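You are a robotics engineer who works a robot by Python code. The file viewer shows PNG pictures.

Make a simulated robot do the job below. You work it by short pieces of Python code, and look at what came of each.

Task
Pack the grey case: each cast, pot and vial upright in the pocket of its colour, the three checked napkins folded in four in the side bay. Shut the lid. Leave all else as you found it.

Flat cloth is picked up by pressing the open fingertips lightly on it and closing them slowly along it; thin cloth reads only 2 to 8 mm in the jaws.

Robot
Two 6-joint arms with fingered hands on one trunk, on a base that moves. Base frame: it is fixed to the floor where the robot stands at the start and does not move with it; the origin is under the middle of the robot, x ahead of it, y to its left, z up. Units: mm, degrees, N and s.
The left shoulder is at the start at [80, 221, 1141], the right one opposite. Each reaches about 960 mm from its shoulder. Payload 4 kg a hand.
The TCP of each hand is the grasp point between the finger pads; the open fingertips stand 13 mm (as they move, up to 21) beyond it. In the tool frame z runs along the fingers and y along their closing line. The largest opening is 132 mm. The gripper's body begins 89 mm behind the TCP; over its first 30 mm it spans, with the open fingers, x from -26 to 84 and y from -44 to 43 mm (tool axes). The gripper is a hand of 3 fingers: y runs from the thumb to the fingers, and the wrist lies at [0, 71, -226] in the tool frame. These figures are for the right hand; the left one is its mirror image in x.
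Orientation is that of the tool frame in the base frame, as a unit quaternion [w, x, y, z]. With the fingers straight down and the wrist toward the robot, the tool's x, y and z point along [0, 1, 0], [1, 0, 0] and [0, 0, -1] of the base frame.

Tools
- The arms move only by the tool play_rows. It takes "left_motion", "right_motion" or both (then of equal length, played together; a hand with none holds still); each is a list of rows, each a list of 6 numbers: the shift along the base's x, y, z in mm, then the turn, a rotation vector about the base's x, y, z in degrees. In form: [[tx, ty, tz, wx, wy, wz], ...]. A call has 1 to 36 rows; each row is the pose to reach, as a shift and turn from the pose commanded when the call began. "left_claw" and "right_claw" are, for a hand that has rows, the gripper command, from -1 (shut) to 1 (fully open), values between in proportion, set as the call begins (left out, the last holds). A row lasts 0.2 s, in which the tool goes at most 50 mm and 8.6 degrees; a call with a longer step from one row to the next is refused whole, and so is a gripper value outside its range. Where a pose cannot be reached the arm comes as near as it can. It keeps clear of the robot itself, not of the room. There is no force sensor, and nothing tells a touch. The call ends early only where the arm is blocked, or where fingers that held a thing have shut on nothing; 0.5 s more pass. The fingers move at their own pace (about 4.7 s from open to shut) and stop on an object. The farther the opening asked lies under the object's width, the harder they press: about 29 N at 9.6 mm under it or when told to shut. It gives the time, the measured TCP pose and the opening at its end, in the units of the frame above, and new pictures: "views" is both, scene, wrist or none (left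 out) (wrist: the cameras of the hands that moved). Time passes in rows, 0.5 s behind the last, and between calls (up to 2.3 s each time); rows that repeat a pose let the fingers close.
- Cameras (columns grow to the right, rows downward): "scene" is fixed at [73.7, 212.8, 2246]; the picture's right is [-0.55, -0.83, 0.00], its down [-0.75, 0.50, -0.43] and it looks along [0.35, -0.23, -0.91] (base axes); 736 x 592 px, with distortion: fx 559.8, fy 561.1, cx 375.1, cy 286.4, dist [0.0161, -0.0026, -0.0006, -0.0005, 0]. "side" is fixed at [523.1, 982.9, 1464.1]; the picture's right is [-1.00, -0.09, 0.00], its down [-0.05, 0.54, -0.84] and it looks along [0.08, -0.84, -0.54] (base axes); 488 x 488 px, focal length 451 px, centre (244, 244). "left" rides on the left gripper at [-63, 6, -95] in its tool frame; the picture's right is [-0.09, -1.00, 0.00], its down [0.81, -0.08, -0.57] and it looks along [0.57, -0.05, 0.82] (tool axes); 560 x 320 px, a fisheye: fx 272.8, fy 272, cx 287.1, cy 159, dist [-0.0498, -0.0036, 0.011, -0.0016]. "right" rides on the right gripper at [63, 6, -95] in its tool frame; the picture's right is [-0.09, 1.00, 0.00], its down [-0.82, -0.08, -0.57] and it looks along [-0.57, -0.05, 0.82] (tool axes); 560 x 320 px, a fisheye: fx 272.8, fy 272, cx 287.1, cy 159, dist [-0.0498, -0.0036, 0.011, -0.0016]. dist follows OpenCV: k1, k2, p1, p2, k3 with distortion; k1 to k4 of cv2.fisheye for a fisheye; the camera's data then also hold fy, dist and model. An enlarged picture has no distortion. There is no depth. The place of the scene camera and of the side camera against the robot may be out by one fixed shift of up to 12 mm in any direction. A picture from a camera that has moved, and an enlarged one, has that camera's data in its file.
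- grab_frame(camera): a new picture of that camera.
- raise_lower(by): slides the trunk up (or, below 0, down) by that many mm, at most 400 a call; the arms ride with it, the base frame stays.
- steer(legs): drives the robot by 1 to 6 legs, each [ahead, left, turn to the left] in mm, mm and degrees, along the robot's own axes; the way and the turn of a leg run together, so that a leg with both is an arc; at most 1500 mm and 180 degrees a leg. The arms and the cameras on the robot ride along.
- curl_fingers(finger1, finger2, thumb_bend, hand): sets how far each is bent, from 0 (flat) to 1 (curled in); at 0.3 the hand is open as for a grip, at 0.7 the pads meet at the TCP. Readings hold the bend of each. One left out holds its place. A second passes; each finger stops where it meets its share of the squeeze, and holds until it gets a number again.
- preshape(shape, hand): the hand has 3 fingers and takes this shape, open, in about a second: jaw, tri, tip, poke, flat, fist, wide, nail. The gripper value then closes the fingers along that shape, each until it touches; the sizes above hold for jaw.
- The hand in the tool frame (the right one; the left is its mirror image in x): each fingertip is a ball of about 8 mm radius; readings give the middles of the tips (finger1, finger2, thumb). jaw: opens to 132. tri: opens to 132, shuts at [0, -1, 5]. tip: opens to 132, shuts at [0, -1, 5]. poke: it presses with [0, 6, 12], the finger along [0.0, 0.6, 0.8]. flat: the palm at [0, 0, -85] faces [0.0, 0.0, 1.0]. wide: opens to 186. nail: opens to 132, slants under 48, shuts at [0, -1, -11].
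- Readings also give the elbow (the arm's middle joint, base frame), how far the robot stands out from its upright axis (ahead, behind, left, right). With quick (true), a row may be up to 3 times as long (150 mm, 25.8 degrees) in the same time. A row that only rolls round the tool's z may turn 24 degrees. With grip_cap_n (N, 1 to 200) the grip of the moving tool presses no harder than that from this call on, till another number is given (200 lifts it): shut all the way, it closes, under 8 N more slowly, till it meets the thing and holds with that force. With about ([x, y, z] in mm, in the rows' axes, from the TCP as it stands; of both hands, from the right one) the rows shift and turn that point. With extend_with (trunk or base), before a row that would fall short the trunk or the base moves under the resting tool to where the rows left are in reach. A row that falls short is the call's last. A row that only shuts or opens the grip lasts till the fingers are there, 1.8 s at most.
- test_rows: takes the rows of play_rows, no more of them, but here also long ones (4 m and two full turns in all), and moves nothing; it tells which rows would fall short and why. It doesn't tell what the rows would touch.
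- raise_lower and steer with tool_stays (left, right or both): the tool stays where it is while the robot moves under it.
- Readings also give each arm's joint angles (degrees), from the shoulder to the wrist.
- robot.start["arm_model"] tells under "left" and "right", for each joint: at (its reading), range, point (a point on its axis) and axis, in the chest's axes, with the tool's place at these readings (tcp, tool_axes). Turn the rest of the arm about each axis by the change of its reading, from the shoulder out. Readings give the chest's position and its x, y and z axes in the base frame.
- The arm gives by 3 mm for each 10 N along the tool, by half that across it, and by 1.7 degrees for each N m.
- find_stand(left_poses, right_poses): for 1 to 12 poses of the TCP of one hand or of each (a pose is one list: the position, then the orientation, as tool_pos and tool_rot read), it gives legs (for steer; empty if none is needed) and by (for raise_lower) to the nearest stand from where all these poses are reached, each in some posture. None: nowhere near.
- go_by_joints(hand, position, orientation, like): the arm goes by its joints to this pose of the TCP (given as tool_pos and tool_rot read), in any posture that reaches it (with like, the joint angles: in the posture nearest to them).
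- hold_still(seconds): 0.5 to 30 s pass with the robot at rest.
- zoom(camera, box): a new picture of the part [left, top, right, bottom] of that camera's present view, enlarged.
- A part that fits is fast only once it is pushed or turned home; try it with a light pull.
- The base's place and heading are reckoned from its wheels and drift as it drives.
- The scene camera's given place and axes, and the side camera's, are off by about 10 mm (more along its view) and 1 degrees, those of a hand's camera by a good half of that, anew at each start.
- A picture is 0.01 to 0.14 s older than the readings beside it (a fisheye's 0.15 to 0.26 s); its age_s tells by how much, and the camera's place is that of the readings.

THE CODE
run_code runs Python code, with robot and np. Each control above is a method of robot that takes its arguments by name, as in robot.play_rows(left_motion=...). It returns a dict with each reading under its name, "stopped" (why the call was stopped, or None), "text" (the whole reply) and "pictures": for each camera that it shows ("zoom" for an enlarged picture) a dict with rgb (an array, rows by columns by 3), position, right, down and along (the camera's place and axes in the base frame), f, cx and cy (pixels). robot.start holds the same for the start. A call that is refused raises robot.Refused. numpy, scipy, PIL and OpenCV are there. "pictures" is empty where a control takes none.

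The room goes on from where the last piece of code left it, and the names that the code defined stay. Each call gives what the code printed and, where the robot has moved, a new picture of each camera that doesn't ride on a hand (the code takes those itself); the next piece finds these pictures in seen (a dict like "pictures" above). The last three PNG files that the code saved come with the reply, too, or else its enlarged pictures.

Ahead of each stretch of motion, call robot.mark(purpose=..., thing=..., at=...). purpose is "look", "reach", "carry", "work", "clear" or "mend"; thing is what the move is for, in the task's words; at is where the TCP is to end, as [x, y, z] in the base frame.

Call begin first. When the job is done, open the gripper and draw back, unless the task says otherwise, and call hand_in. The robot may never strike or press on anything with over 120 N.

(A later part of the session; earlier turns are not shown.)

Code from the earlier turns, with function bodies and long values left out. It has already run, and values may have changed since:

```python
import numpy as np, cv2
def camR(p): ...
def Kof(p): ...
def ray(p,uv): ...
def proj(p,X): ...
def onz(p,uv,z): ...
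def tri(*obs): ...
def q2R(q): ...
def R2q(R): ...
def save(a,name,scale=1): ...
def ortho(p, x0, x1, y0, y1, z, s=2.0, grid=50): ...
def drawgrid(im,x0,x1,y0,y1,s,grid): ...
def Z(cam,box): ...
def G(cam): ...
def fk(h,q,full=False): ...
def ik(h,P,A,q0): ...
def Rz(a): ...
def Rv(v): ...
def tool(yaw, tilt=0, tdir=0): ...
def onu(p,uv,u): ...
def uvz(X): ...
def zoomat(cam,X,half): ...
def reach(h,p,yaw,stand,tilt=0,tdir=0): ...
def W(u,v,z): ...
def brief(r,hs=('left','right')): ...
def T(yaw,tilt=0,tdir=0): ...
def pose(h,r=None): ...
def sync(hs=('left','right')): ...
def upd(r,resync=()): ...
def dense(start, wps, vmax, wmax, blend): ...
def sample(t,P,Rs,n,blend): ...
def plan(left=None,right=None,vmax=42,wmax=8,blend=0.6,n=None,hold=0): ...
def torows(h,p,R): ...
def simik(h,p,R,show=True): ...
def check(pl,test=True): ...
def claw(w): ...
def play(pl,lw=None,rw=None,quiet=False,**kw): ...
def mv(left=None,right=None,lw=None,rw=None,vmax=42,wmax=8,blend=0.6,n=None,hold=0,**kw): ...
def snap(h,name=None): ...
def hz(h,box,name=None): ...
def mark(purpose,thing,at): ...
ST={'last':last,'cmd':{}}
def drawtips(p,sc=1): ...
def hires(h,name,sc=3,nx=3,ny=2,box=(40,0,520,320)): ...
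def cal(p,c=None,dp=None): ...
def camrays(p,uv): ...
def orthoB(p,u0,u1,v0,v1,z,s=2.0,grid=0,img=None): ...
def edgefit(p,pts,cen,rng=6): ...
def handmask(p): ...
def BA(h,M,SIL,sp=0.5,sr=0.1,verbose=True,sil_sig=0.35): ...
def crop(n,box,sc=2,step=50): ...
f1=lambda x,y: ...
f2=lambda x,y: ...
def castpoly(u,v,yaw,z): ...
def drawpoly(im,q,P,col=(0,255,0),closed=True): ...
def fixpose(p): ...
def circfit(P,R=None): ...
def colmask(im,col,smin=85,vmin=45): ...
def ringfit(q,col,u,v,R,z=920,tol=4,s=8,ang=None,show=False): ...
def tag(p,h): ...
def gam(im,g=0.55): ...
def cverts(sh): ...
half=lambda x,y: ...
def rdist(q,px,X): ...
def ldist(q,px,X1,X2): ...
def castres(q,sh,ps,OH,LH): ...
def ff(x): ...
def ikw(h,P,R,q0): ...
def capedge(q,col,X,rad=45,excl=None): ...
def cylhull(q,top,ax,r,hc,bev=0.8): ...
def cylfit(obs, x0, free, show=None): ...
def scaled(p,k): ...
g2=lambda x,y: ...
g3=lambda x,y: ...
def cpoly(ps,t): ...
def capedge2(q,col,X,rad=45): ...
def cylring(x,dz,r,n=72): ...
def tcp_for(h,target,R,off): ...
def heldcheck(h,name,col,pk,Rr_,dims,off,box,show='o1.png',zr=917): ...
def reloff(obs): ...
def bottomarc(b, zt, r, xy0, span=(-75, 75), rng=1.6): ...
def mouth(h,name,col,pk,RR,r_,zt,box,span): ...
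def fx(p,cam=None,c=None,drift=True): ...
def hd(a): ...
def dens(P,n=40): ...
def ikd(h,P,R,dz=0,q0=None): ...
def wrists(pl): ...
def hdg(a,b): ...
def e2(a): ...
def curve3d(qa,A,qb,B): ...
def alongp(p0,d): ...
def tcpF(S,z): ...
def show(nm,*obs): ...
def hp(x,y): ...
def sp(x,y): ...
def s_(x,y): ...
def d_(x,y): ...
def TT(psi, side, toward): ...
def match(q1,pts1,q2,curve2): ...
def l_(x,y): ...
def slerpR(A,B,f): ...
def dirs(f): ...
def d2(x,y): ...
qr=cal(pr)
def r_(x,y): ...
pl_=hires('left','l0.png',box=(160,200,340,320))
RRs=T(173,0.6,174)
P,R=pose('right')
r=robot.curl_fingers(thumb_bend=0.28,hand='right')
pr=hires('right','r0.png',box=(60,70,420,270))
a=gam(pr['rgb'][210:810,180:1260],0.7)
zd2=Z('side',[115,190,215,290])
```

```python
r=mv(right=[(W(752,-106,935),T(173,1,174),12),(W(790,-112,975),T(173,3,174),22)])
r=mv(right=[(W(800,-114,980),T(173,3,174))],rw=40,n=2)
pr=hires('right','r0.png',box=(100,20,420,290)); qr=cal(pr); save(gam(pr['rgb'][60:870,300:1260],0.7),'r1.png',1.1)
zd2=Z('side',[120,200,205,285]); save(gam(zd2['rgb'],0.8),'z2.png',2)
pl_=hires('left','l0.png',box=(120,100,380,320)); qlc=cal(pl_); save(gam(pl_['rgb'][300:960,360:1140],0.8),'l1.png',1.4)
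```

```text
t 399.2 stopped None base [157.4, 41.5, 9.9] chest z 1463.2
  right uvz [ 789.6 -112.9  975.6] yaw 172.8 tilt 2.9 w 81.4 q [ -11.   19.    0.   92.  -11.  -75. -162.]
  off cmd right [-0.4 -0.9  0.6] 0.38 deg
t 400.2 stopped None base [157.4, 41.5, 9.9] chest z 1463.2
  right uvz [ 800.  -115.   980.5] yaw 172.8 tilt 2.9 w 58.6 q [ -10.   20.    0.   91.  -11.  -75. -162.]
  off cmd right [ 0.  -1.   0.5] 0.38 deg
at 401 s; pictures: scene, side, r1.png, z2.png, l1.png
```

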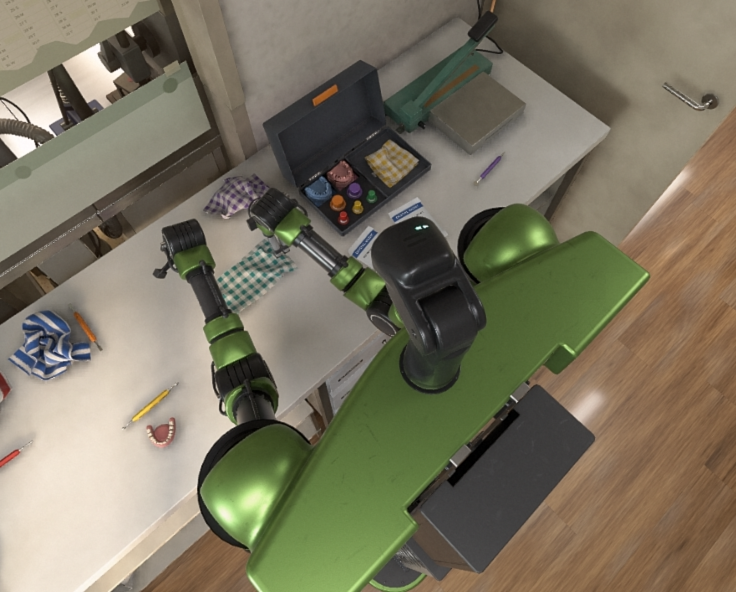

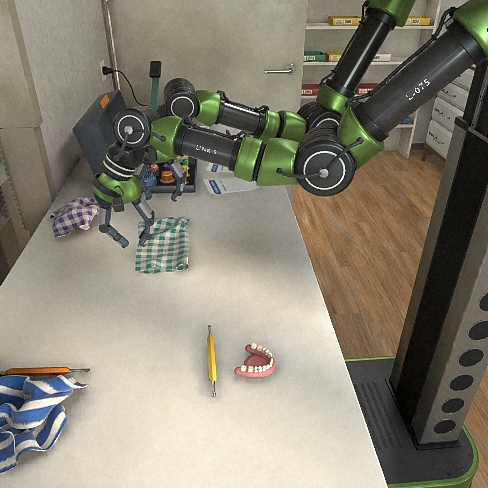

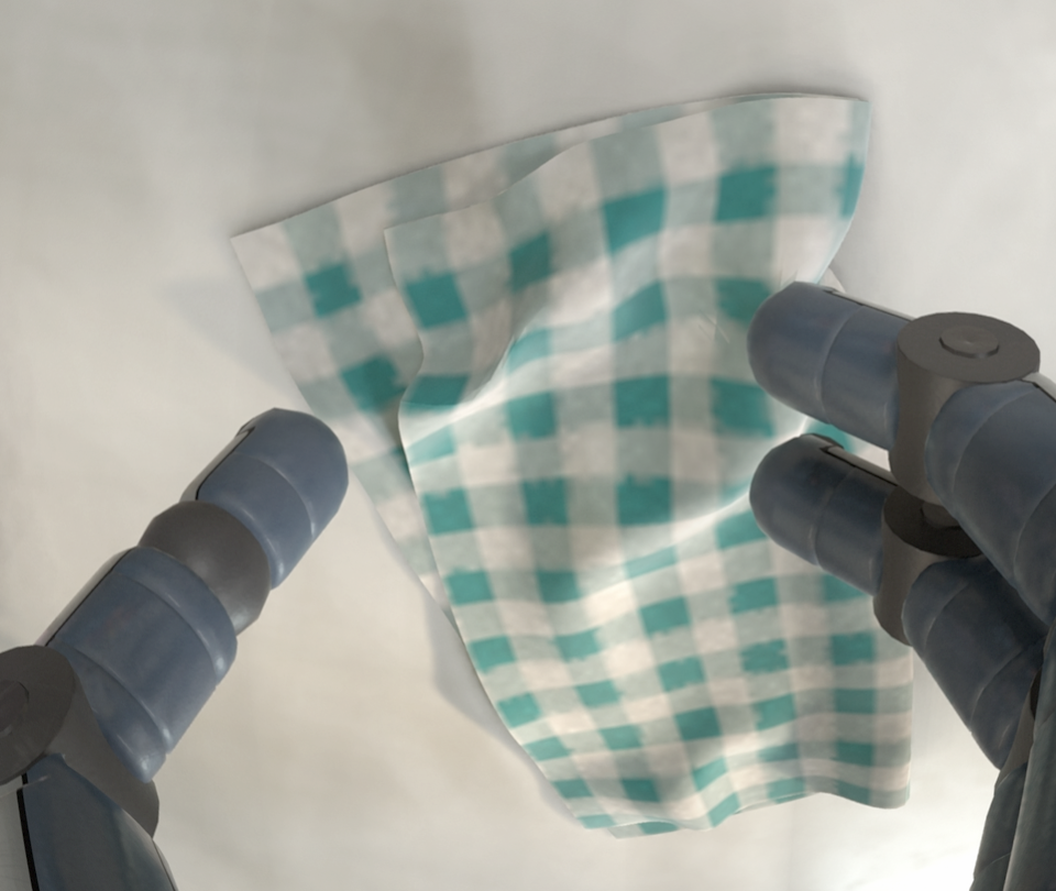

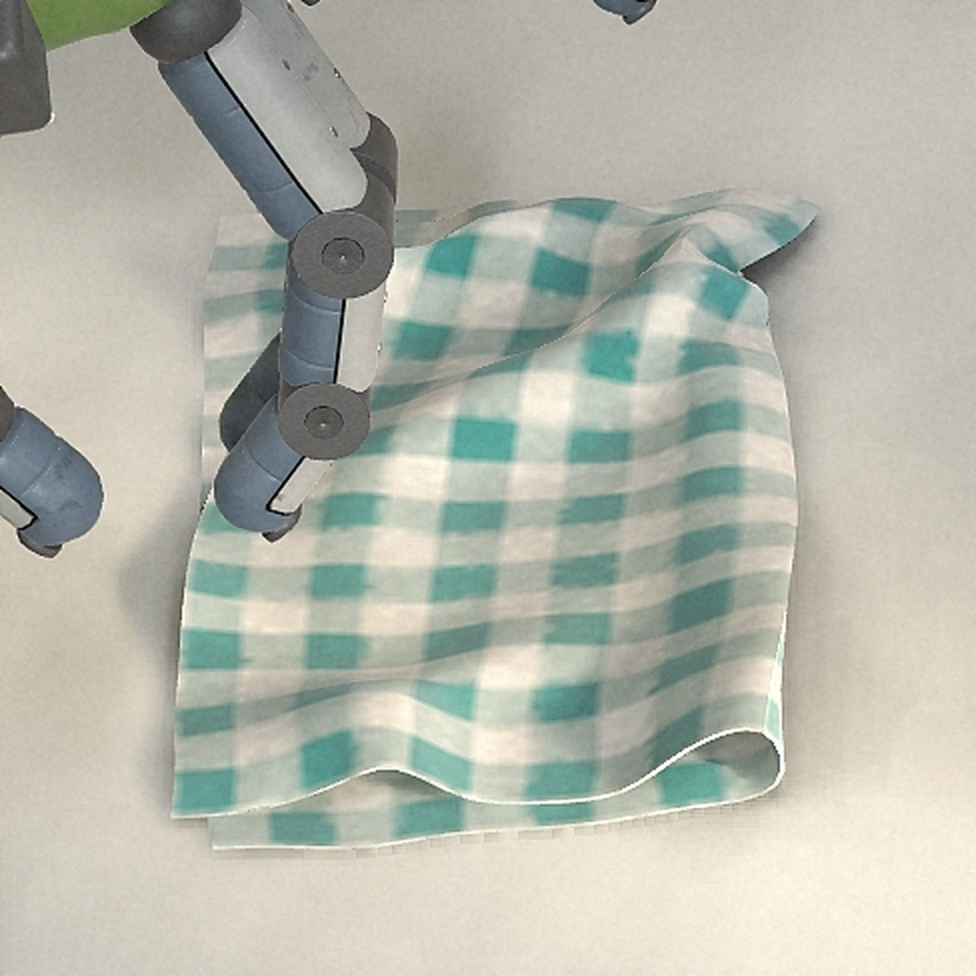

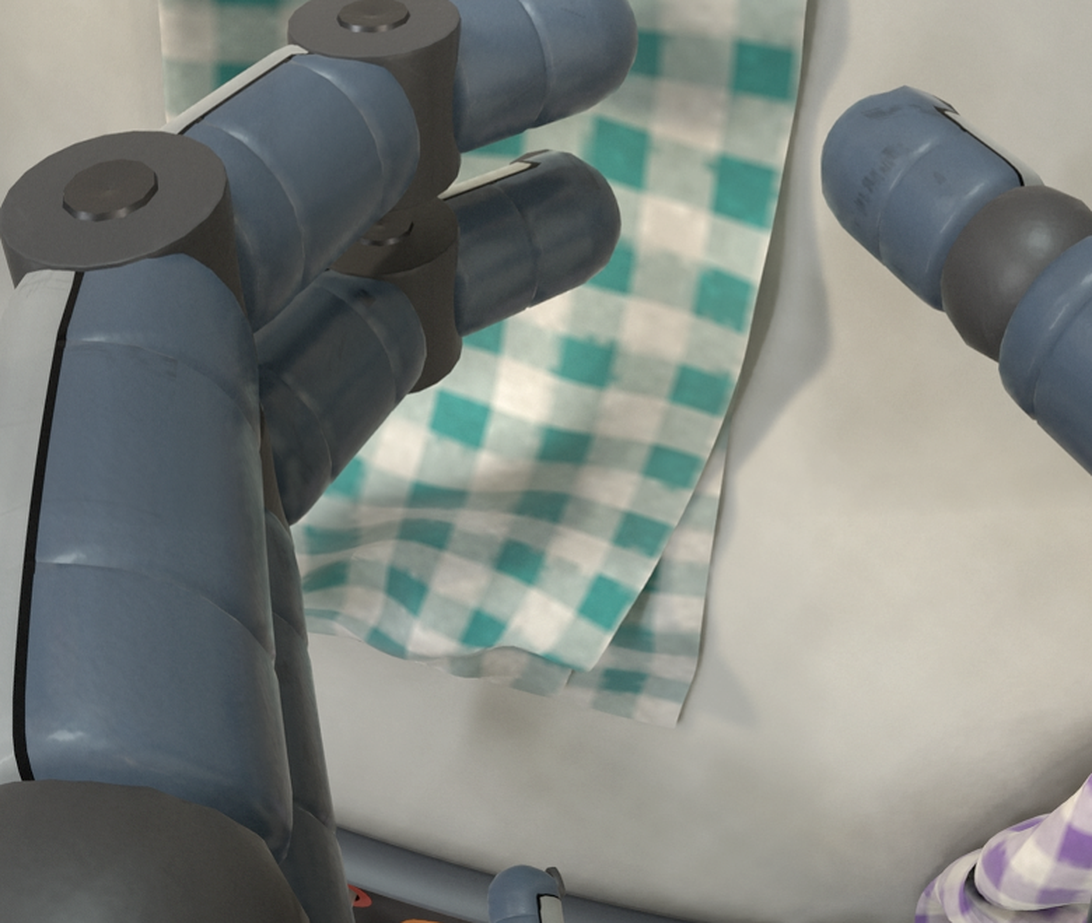

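```python
def r_(x,y): return (x/1.1+300,y/1.1+60)
def l_(x,y): return (x/1.4+360,y/1.4+300)
print('T2',uvz(tri((qr,r_(385,230)),(qlc,l_(558,695)))[0]),'Wc',uvz(tri((qr,r_(231,238)),(qlc,l_(679,723)))[0]))
Gr=[r_(*a) for a in [(393,275),(410,315),(422,355),(410,385),(399,410),(405,450),(420,500),(437,570),(460,640),(490,705),(540,770)]]
Gl=[l_(*a) for a in [(558,695),(568,672),(592,670),(625,620),(665,545),(710,460),(745,350),(775,220),(800,60)]]
Gc=match(qr,Gr,qlc,Gl)
for nm,a,b in [('sq',(435,450),(605,600)),('sq',(447,510),(645,530)),('sq',(540,497),(520,563)),('sq',(530,412),(483,628)),('sq',(645,500),(405,588)),('sq',(467,587),(672,463))]:
    X=tri((qr,r_(*a)),(qlc,l_(*b))); print(nm,uvz(X[0]),np.round(X[1],1))
zt=Z('scene',[200,220,310,325]); qs=fx(zt,'scene'); save(gam(orthoB(qs,690,900,-170,130,908,s=3.5,grid=20),0.8),'o.png',1)
```

```text
T2 [ 837.7 -129.   903.7] Wc [ 872.9 -136.7  898.3]
[866.1 -88.  815.7] [0. 0.]
[866.6 -71.7 812. ] [0. 0.]
[866.3 -58.8 816.4] [0. 0.]
[840.  -99.9 916.5] [0. 0.]
[856.7 -76.7 882.5] [0. 0.]
[854.7 -72.5 895.2] [0. 0.]
[843.9 -79.4 927.4] [0. 0.]
[859.1 -37.  898.7] [0. 0.]
[841.  -58.1 947.8] [0. 0.]
[860.3  10.4 906.2] [0. 0.]
[857.8  51.8 901.8] [0.1 0.1]
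sq [844.5 -77.2 906.1] [0.6 0.6]
sq [849.9 -55.6 899.5] [0.4 0.4]
sq [823.7 -63.1 912.8] [0.4 0.4]
sq [818.  -87.4 917. ] [0.3 0.3]
sq [800.1 -66.7 926.6] [0.4 0.4]
sq [852.5 -31.  900.7] [0.2 0.2]
at 401 s; pictures: o.png
```

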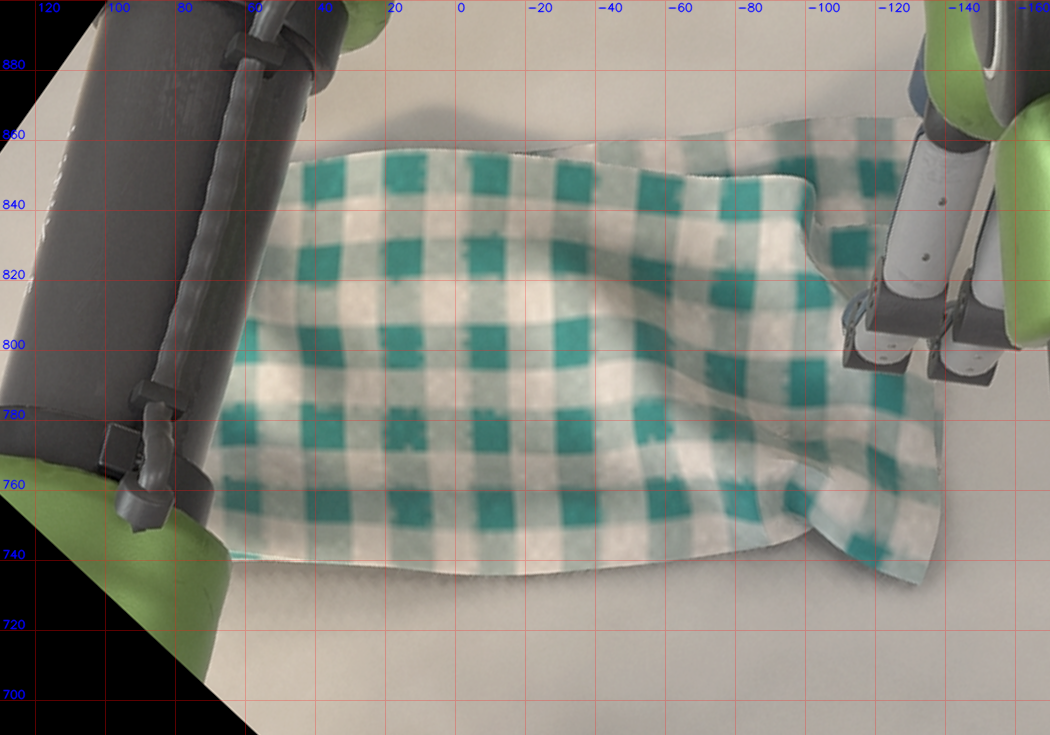

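```python
RS=T(92,1.2,92)
pl=plan(left=[(W(820,245,1012),T(-160,4,-96))],right=[(W(797,-17,965),RS)])
check(pl); print(wrists(pl))
mark('reach','teal checked napkin',W(795,-17,913))
r=play(pl,rw=74)
zt=Z('scene',[190,220,310,335]); qs=fx(zt,'scene'); save(gam(orthoB(qs,690,900,-170,130,908,s=3.5,grid=20),0.8),'o.png',1)
pr=hires('right','r0.png',box=(20,0,540,300)); qr=cal(pr); save(gam(orthoB(qr,690,900,-170,130,908,s=3.5,grid=20),0.8),'o2.png',1)
```

```text
left rows 11 maxerr 0 at 0 min [ -15.   23.    0.   70.  -13.  -77. -160.] max [  -1.   33.    0.   91.  -10.  -73. -159.] end [  -1.   23.    0.   91.  -10.  -77. -160.]
right rows 11 maxerr 0 at 7 min [ -24.   21.    0.   60.  -39. -110. -154.] max [-12.  37.   0.  89. -17. -77. -76.] end [ -24.   37.    0.   60.  -38. -110.  -76.]
every row is in reach
left fingertips at the last pose, as now bent (base frame): [[747.0, 376.0, 1007.0], [758.0, 355.0, 1009.0], [786.0, 384.0, 1008.0]]
right fingertips at the last pose, as now bent (base frame): [[772.0, 137.0, 961.0], [796.0, 142.0, 961.0], [796.0, 77.0, 961.0]]
[191. 188. 184. 181. 179. 178. 179. 181. 184. 190. 197.]
t 403.4 stopped None base [157.4, 41.5, 9.9] chest z 1463.2
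  left uvz [ 818.1  246.  1012.5] yaw -160.0 tilt 3.9 w 20.2 q [  -1.   23.    0.   92.  -10.  -78. -160.]
  right uvz [796.7 -17.  965.1] yaw 91.8 tilt 1.0 w 74.2 q [ -24.   37.    0.   61.  -38. -110.  -76.]
  off cmd left [-1.9  1.   0.5] 0.15 deg
  off cmd right [-0.3  0.   0.1] 0.36 deg
at 403 s; pictures: scene, side, o.png, o2.png
```

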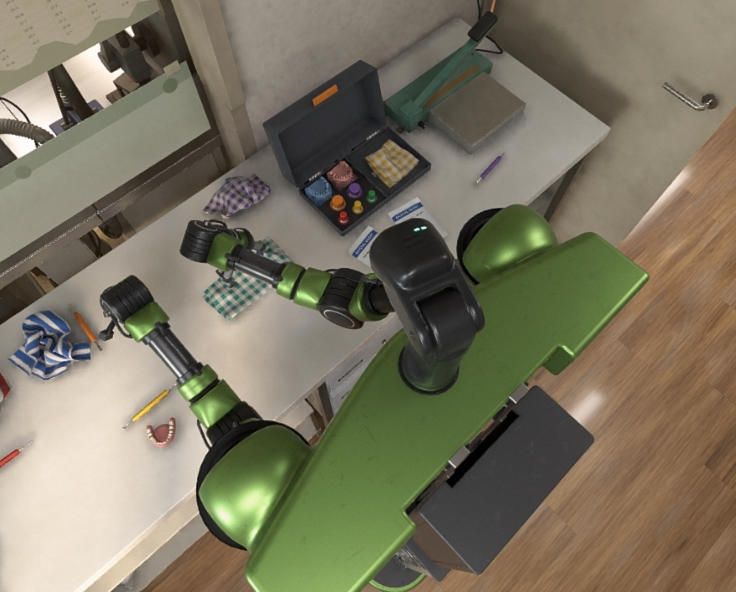

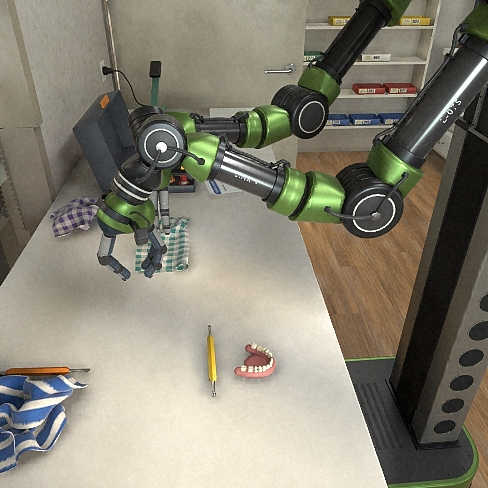

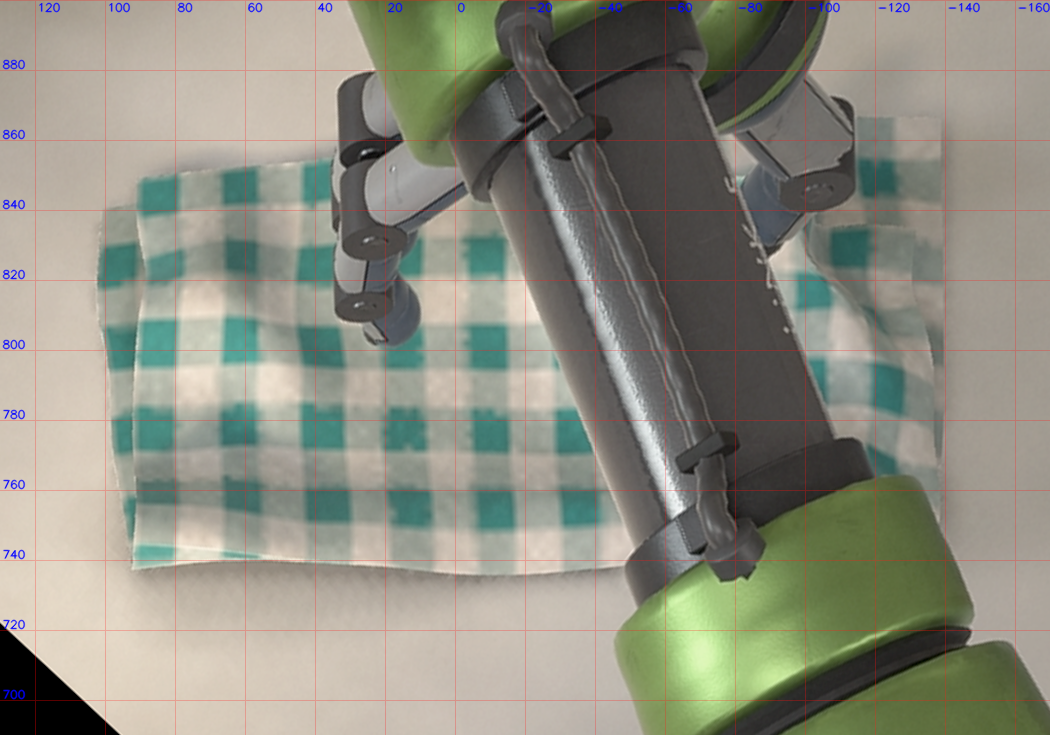

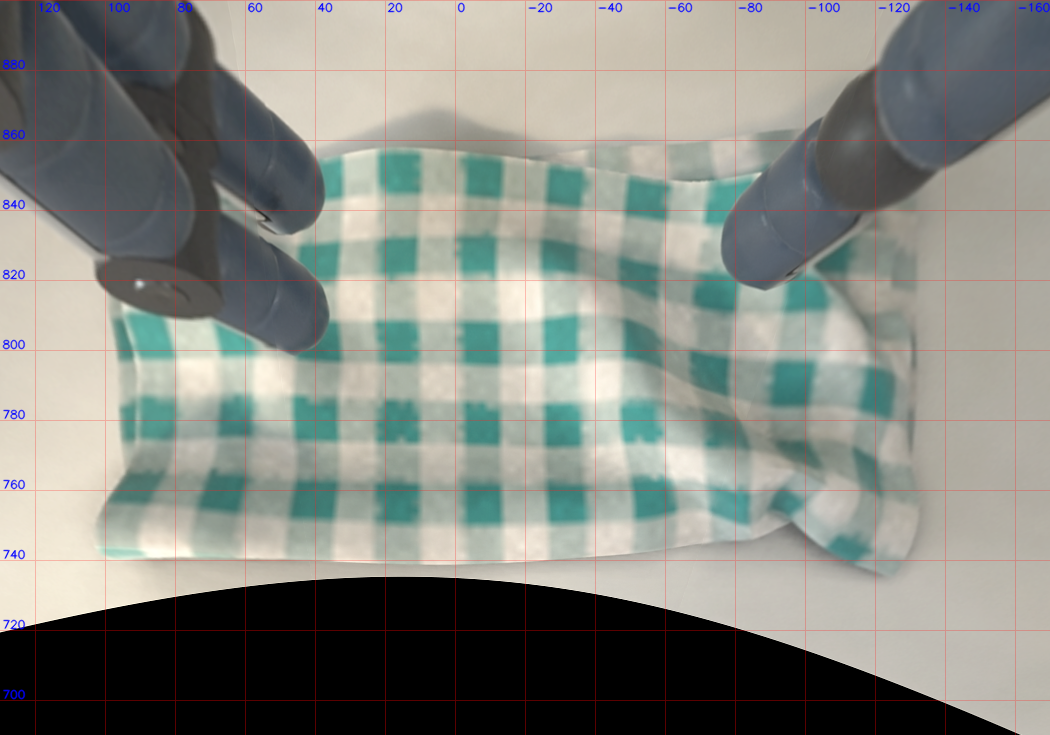

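```python
RS=T(91,1.2,91)
r=mv(right=[(W(796,-21,935),RS,16),(W(796,-21,913),RS,9)])
mark('work','teal checked napkin',W(796,-21,913))
r=mv(right=[(W(796,-21,913),RS)],rw=0,n=1,hold=11,grip_cap_n=7); print(r['right_fingertips'])
pr=G('right'); save(gam(pr['rgb'],0.8),'r.png',2)
zd2=Z('side',[120,190,215,285]); save(gam(zd2['rgb'],0.8),'z2.png',2)
```

```text
t 404.9 stopped None base [157.4, 41.5, 9.9] chest z 1463.3
  right uvz [796.  -20.4 914.4] yaw 90.9 tilt 1.0 w 74.4 q [ -24.   37.    0.   52.  -36. -104.  -70.]
  off cmd right [-0.   0.6  1.4] 0.24 deg
t 410.9 stopped None base [157.4, 41.5, 9.9] chest z 1463.2
  right uvz [796.5 -21.  915.7] yaw 90.9 tilt 1.0 w 0.0 q [ -24.   37.    0.   52.  -36. -104.  -70.]
  off cmd right [0.5 0.  2.7] 0.31 deg
[[11.5, 7.0, 5.3], [-11.8, 5.8, 5.8], [0.6, -11.1, 5.1]]
at 411 s; pictures: scene, side, r.png, z2.png
```

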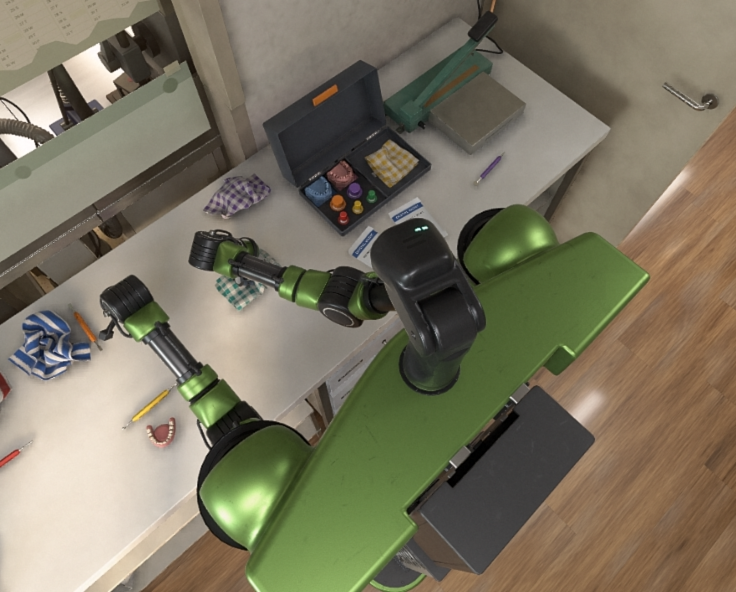

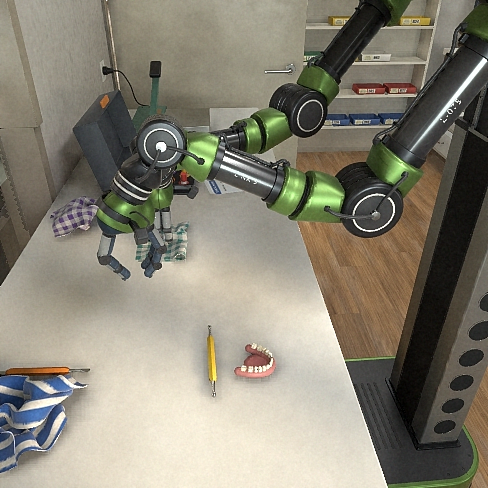

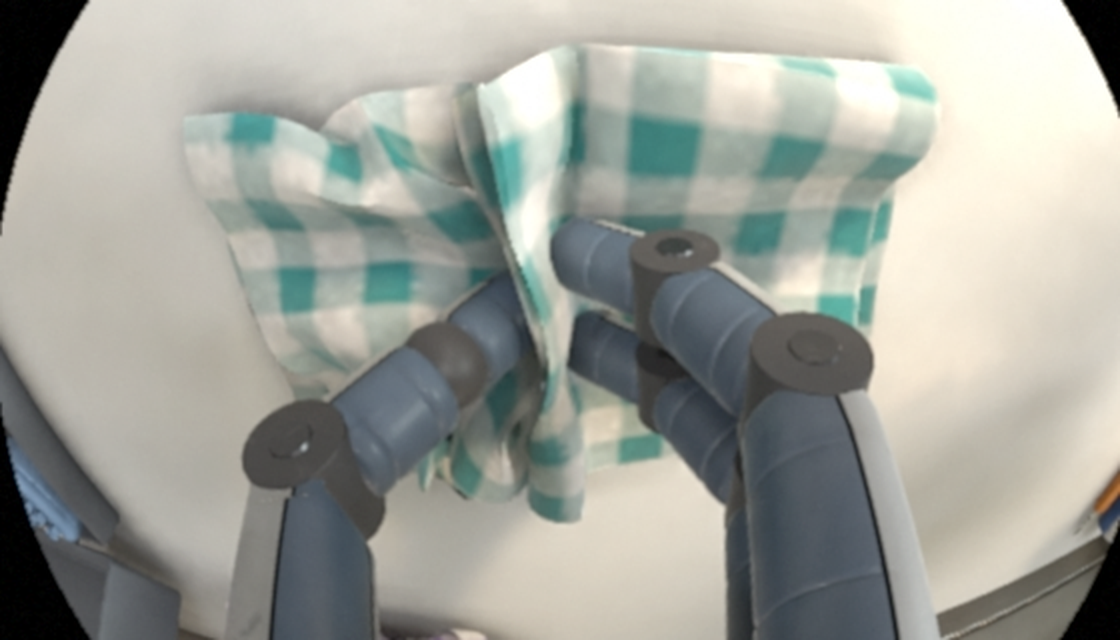

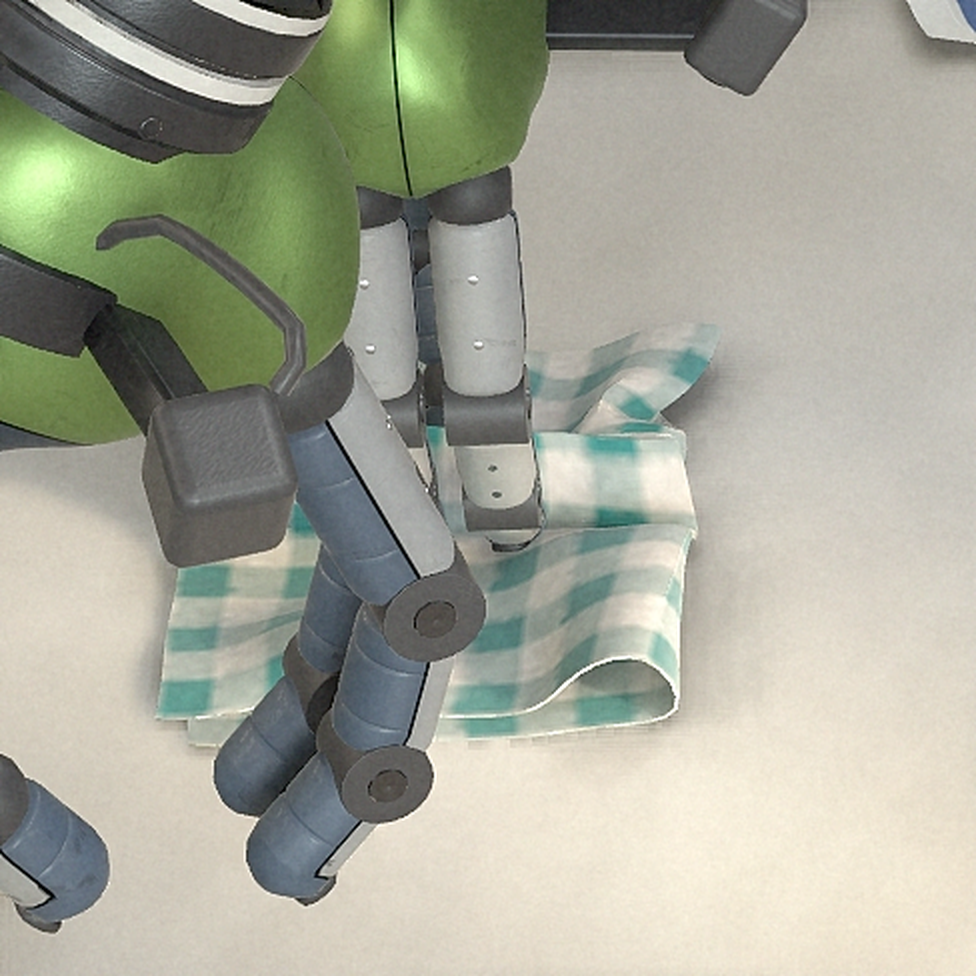

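```python
mark('work','teal checked napkin',W(790,-25,975))
pl=plan(right=[(W(796,-21,918),RS,3),(W(795,-22,940),T(91,3,91),10),(W(792,-24,975),T(92,8,90),14)]); check(pl)
r=play(pl,rw=0,grip_cap_n=14); print(r['right_fingertips'])
pr=G('right'); save(gam(pr['rgb'],0.8),'r.png',2)
zd2=Z('side',[120,180,215,275]); save(gam(zd2['rgb'],0.8),'z2.png',2)
```

```text
right rows 7 maxerr 0 at 1 min [ -24.   34.    0.   51.  -36. -111.  -79.] max [ -21.   37.    0.   69.  -32. -103.  -71.] end [ -21.   34.    0.   69.  -32. -111.  -79.]
every row is in reach
right fingertips at the last pose, as now bent (base frame): [[772.0, 110.0, 970.0], [796.0, 113.0, 970.0], [787.0, 94.0, 969.0]]
t 412.8 stopped None base [157.4, 41.5, 9.9] chest z 1463.2
  right uvz [791.7 -23.7 975.5] yaw 91.8 tilt 7.8 w 0.0 q [ -21.   34.    0.   69.  -32. -111.  -80.]
  off cmd right [-0.3  0.3  0.5] 0.27 deg
[[11.6, 5.4, 6.1], [-12.4, 6.5, 6.9], [0.3, -10.0, 5.7]]
at 413 s; pictures: scene, side, r.png, z2.png
```

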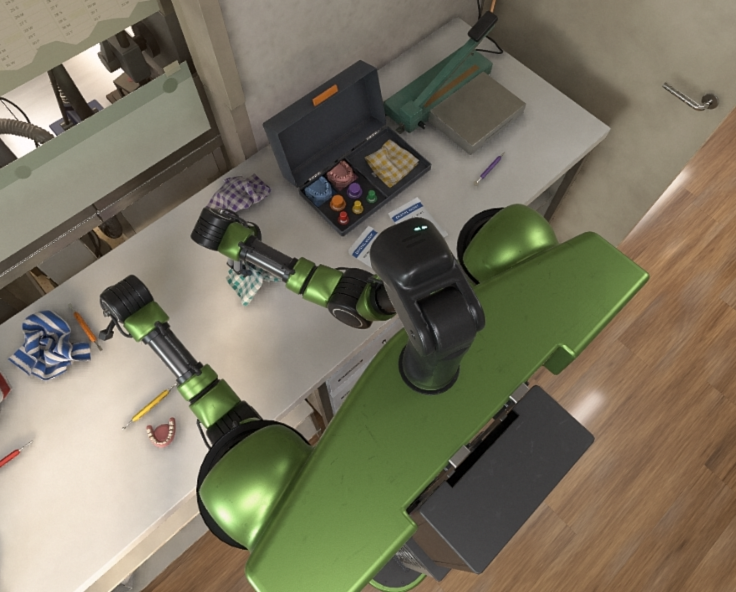

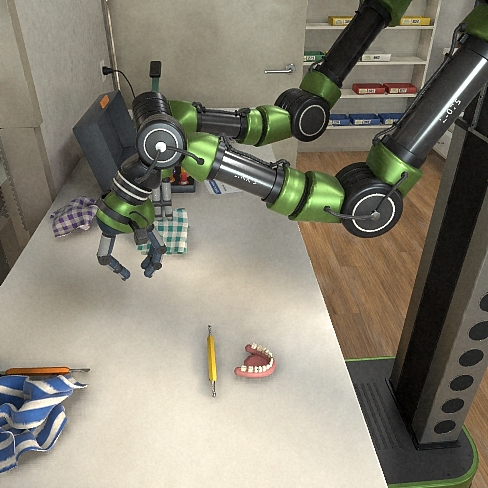

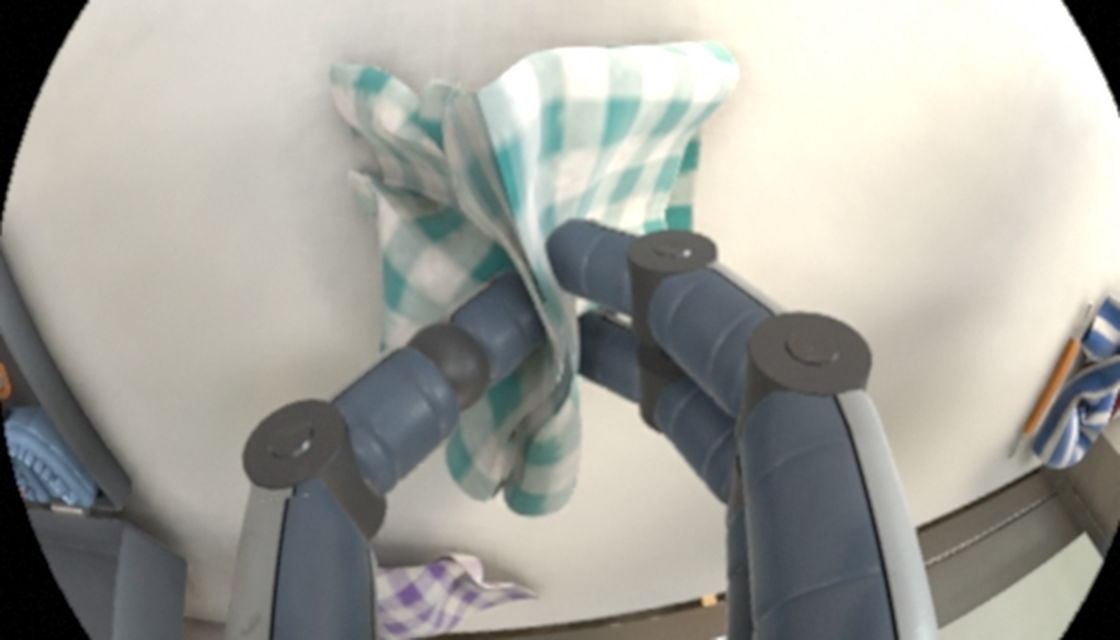

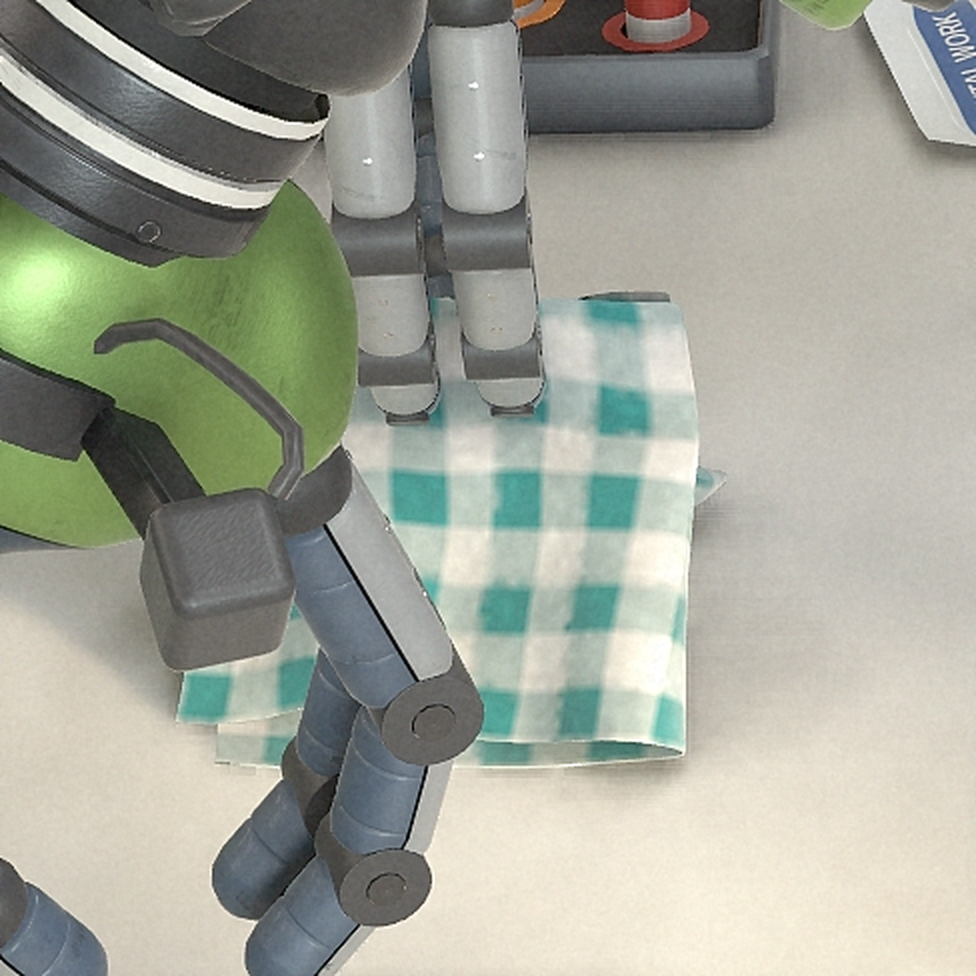

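```python
pr=hires('right','r0.png',box=(140,10,400,270)); qr=cal(pr); save(gam(pr['rgb'][30:810,420:1200],0.9),'r1.png',1.35)
zt=Z('scene',[215,235,295,315]); save(gam(zt['rgb'],0.8),'z1.png',1.4)
pl_=hires('left','l0.png',box=(140,180,340,320)); qlc=cal(pl_); save(gam(pl_['rgb'][540:960,420:1020],0.8),'l1.png',1.8)
```

```text
at 413 s; pictures: r1.png, z1.png, l1.png
```

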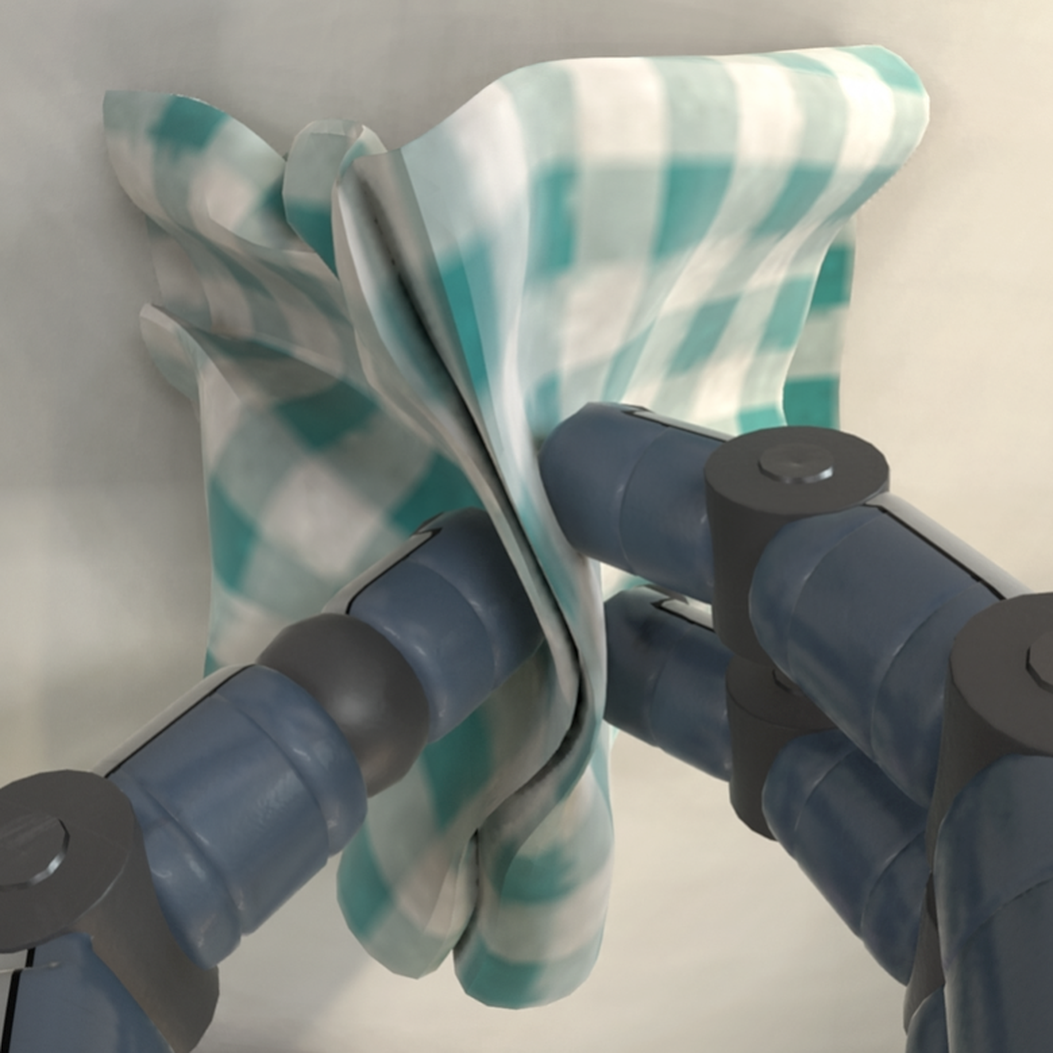

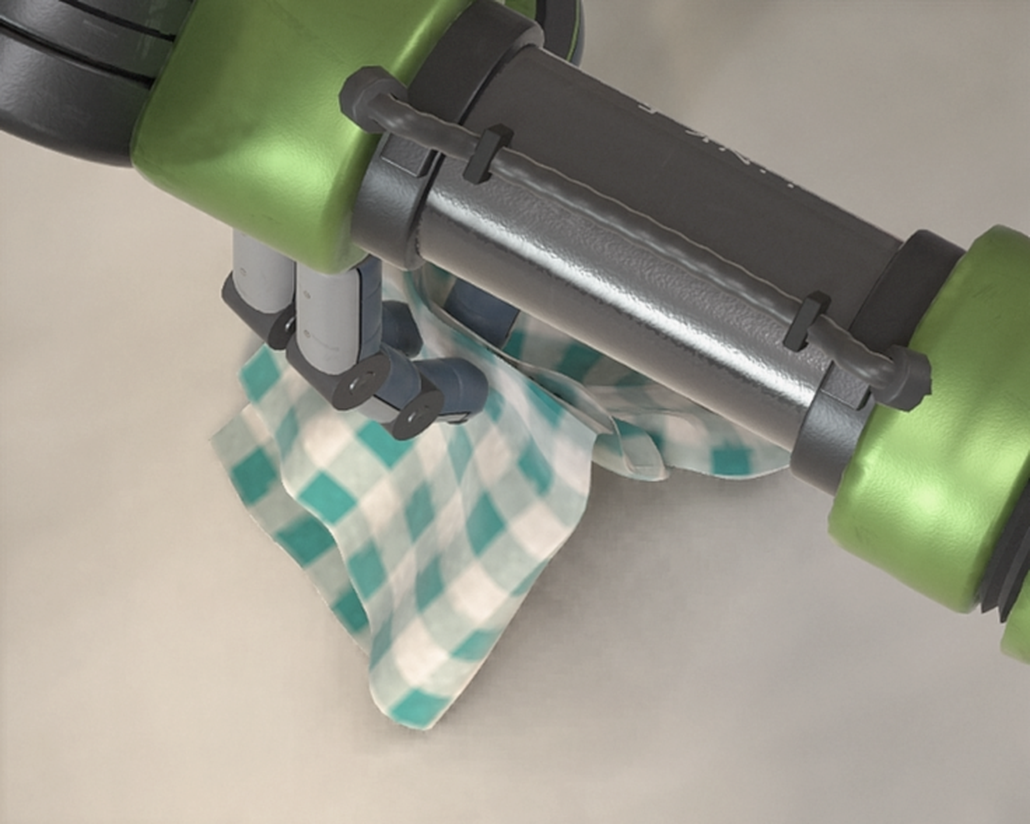

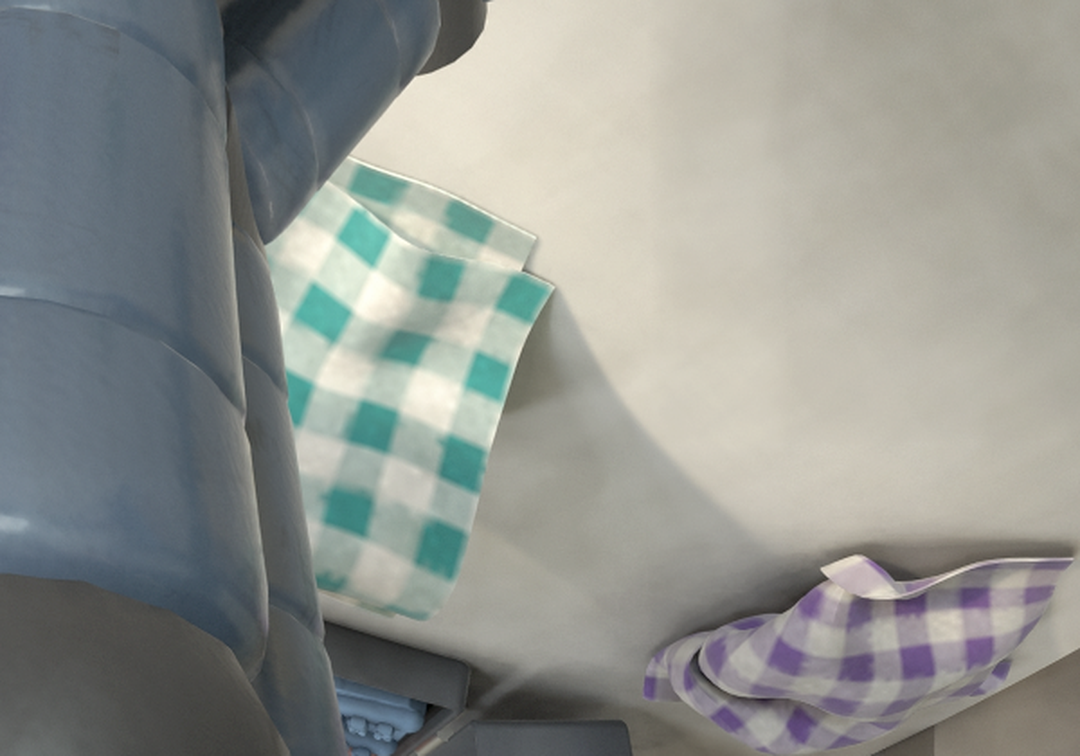

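```python
for P,R in [(W(790,-30,1070),T(92,40,90)),(W(810,-30,1070),T(95,40,80)),(W(820,-30,1070),T(100,42,80)),(W(830,-30,1070),T(92,45,90)),(W(820,-40,1050),T(92,50,90))]:
    print('R',ikd('right',P,R))
for P,R in [(W(815,45,1015),T(-90,85,-90)),(W(815,45,1015),T(-100,75,-90)),(W(815,45,1015),T(-90,65,-90)),(W(815,60,1150),T(-100,30,-90)),(W(815,60,1150),T(-110,30,-70)),(W(800,-100,925),T(-90,0,-90)),(W(780,-100,925),T(-100,0,-90)),(W(780,-80,925),T(-95,20,-90))]:
    print('L',ikd('left',P,R))
```

```text
R (array([  -7.9,   30.5,    0. ,   86.7,    0.2, -115. ,  -83.2]), 8.580002256646216)
R (array([  -8.5,   29.1,    0. ,   90. ,   -2.3, -109.7,  -83.4]), 9.660675699419278e-13)
R (array([  -7.7,   29. ,    0. ,   89.3,   -0.5, -105. ,  -87.1]), 1.5871371317383575e-11)
R (array([  -5.6,   36. ,    0. ,   76.8,    5.2, -110.9,  -83.3]), 5.071744908809188e-13)
R (array([  -3. ,   32.7,    0. ,   77.4,   10.4, -107.8,  -84.5]), 1.7627660575184948e-11)
L (array([  1.9,  32.1,   0. ,  54.1,  44.9, -89.1, -94.4]), 1.837333089692892e-13)
L (array([  0. ,  28.8,   0. ,  65.7,  35.3, -87.5, -95.6]), 6.0020041736177615e-12)
L (array([ -2.5,  31.1,   0. ,  67.4,  25.2, -96.9, -84.6]), 3.445488187120756e-13)
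L (array([ -12.9,   40.7,    0. ,   82.6,  -11.2, -115. ,  -92.7]), 33.624516381005265)
L (array([ -15.3,   34. ,    0. ,   97.8,  -17. , -111.7,  -97.7]), 2.68617078368892e-13)
L (array([-36.9,  59.6,   0. ,  12.1, -31.3, -93.8, -49.4]), 28.7360824965702)
L (array([-38.6,  58.9,   0. ,  12.1, -34.6, -91. , -56.3]), 9.730848849069668)
L (array([-30.8,  40. ,   0. ,  49.9, -19. , -96.9, -65.3]), 2.6234119648916104e-13)
at 413 s; pictures: none, as the robot has not moved
```

```python
RRt=T(94,44,84); RLt=T(-92,78,-90)
pl=plan(right=[(W(800,-30,1020),T(93,22,86),22),(W(818,-38,1068),RRt,22)],left=[(W(820,215,1025),T(-125,38,-92)),(W(820,140,1030),RLt)])
check(pl); print(wrists(pl))
```

```text
left rows 13 maxerr 0 at 12 min [   0.   25.    0.   59.   -8.  -97. -154.] max [ 10.  34.   0.  90.  38. -80. -99.] end [ 10.  34.   0.  59.  38. -97. -99.]
right rows 13 maxerr 0 at 0 min [ -20.   31.    0.   71.  -30. -112.  -84.] max [  -6.   33.    0.   86.    3. -109.  -80.] end [  -6.   31.    0.   86.    3. -109.  -84.]
every row is in reach
left fingertips at the last pose, as now bent (base frame): [[774.0, 261.0, 1047.0], [798.0, 264.0, 1048.0], [786.0, 271.0, 1010.0]]
right fingertips at the last pose, as now bent (base frame): [[800.0, 101.0, 1067.0], [823.0, 106.0, 1070.0], [815.0, 91.0, 1058.0]]
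[246. 267. 289. 312. 335. 359. 382. 405. 427. 449. 470. 489. 507.]
at 413 s; pictures: scene, side
```

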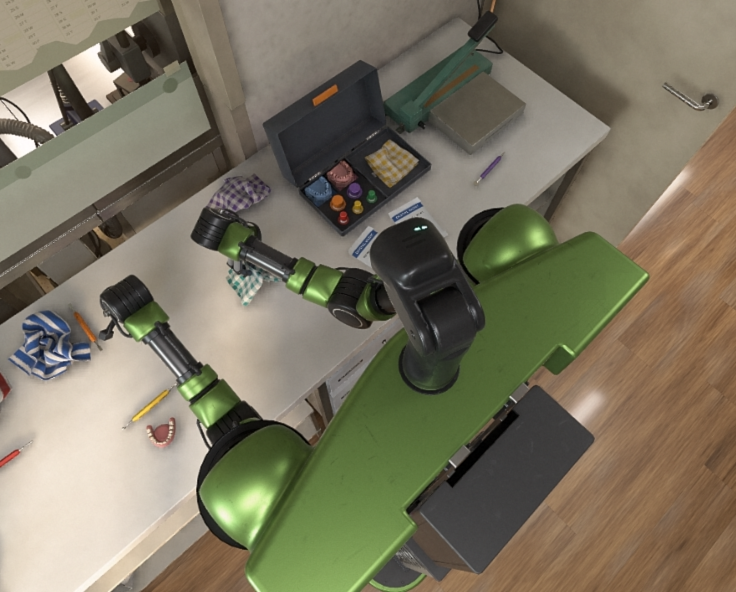

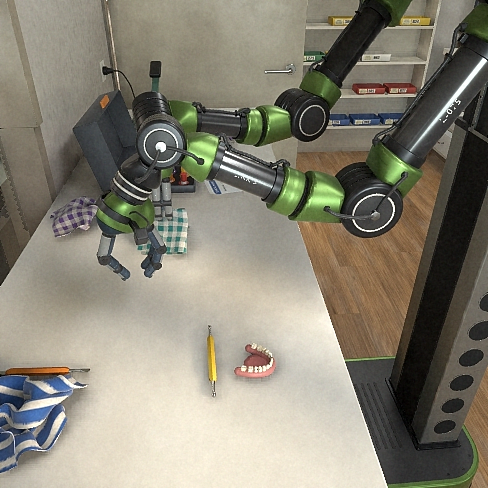

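```python
mark('mend','teal checked napkin',W(820,140,1030))
r=play(pl,lw=46); print(r['right_fingertips'])
pr=G('right'); pl_=hires('left','l0.png',box=(140,20,440,260)); qlc=cal(pl_); save(gam(pl_['rgb'][60:780,420:1320],0.8),'l1.png',1.2)
pr=hires('right','r0.png',box=(120,10,440,270)); qr=cal(pr); save(gam(pr['rgb'][30:810,360:1320],0.9),'r1.png',1.1)
zt=Z('scene',[180,205,290,315]); qs=fx(zt,'scene'); save(gam(zt['rgb'],0.8),'z1.png',1.5)
```

```text
t 416.3 stopped None base [157.4, 41.5, 9.9] chest z 1463.2
  left uvz [ 818.9  140.7 1031. ] yaw -97.9 tilt 78.1 w 45.4 q [ 10.  33.   0.  60.  38. -98. -98.]
  right uvz [ 817.9  -37.7 1069.1] yaw 97.4 tilt 44.0 w 0.0 q [  -6.   31.    0.   86.    3. -110.  -84.]
  off cmd left [-1.1  0.7  1. ] 0.37 deg
  off cmd right [-0.1  0.3  1.1] 0.35 deg
[[11.6, 5.4, 6.1], [-12.4, 6.5, 6.9], [0.3, -10.0, 5.7]]
at 417 s; pictures: scene, side, l1.png, r1.png, z1.png
```

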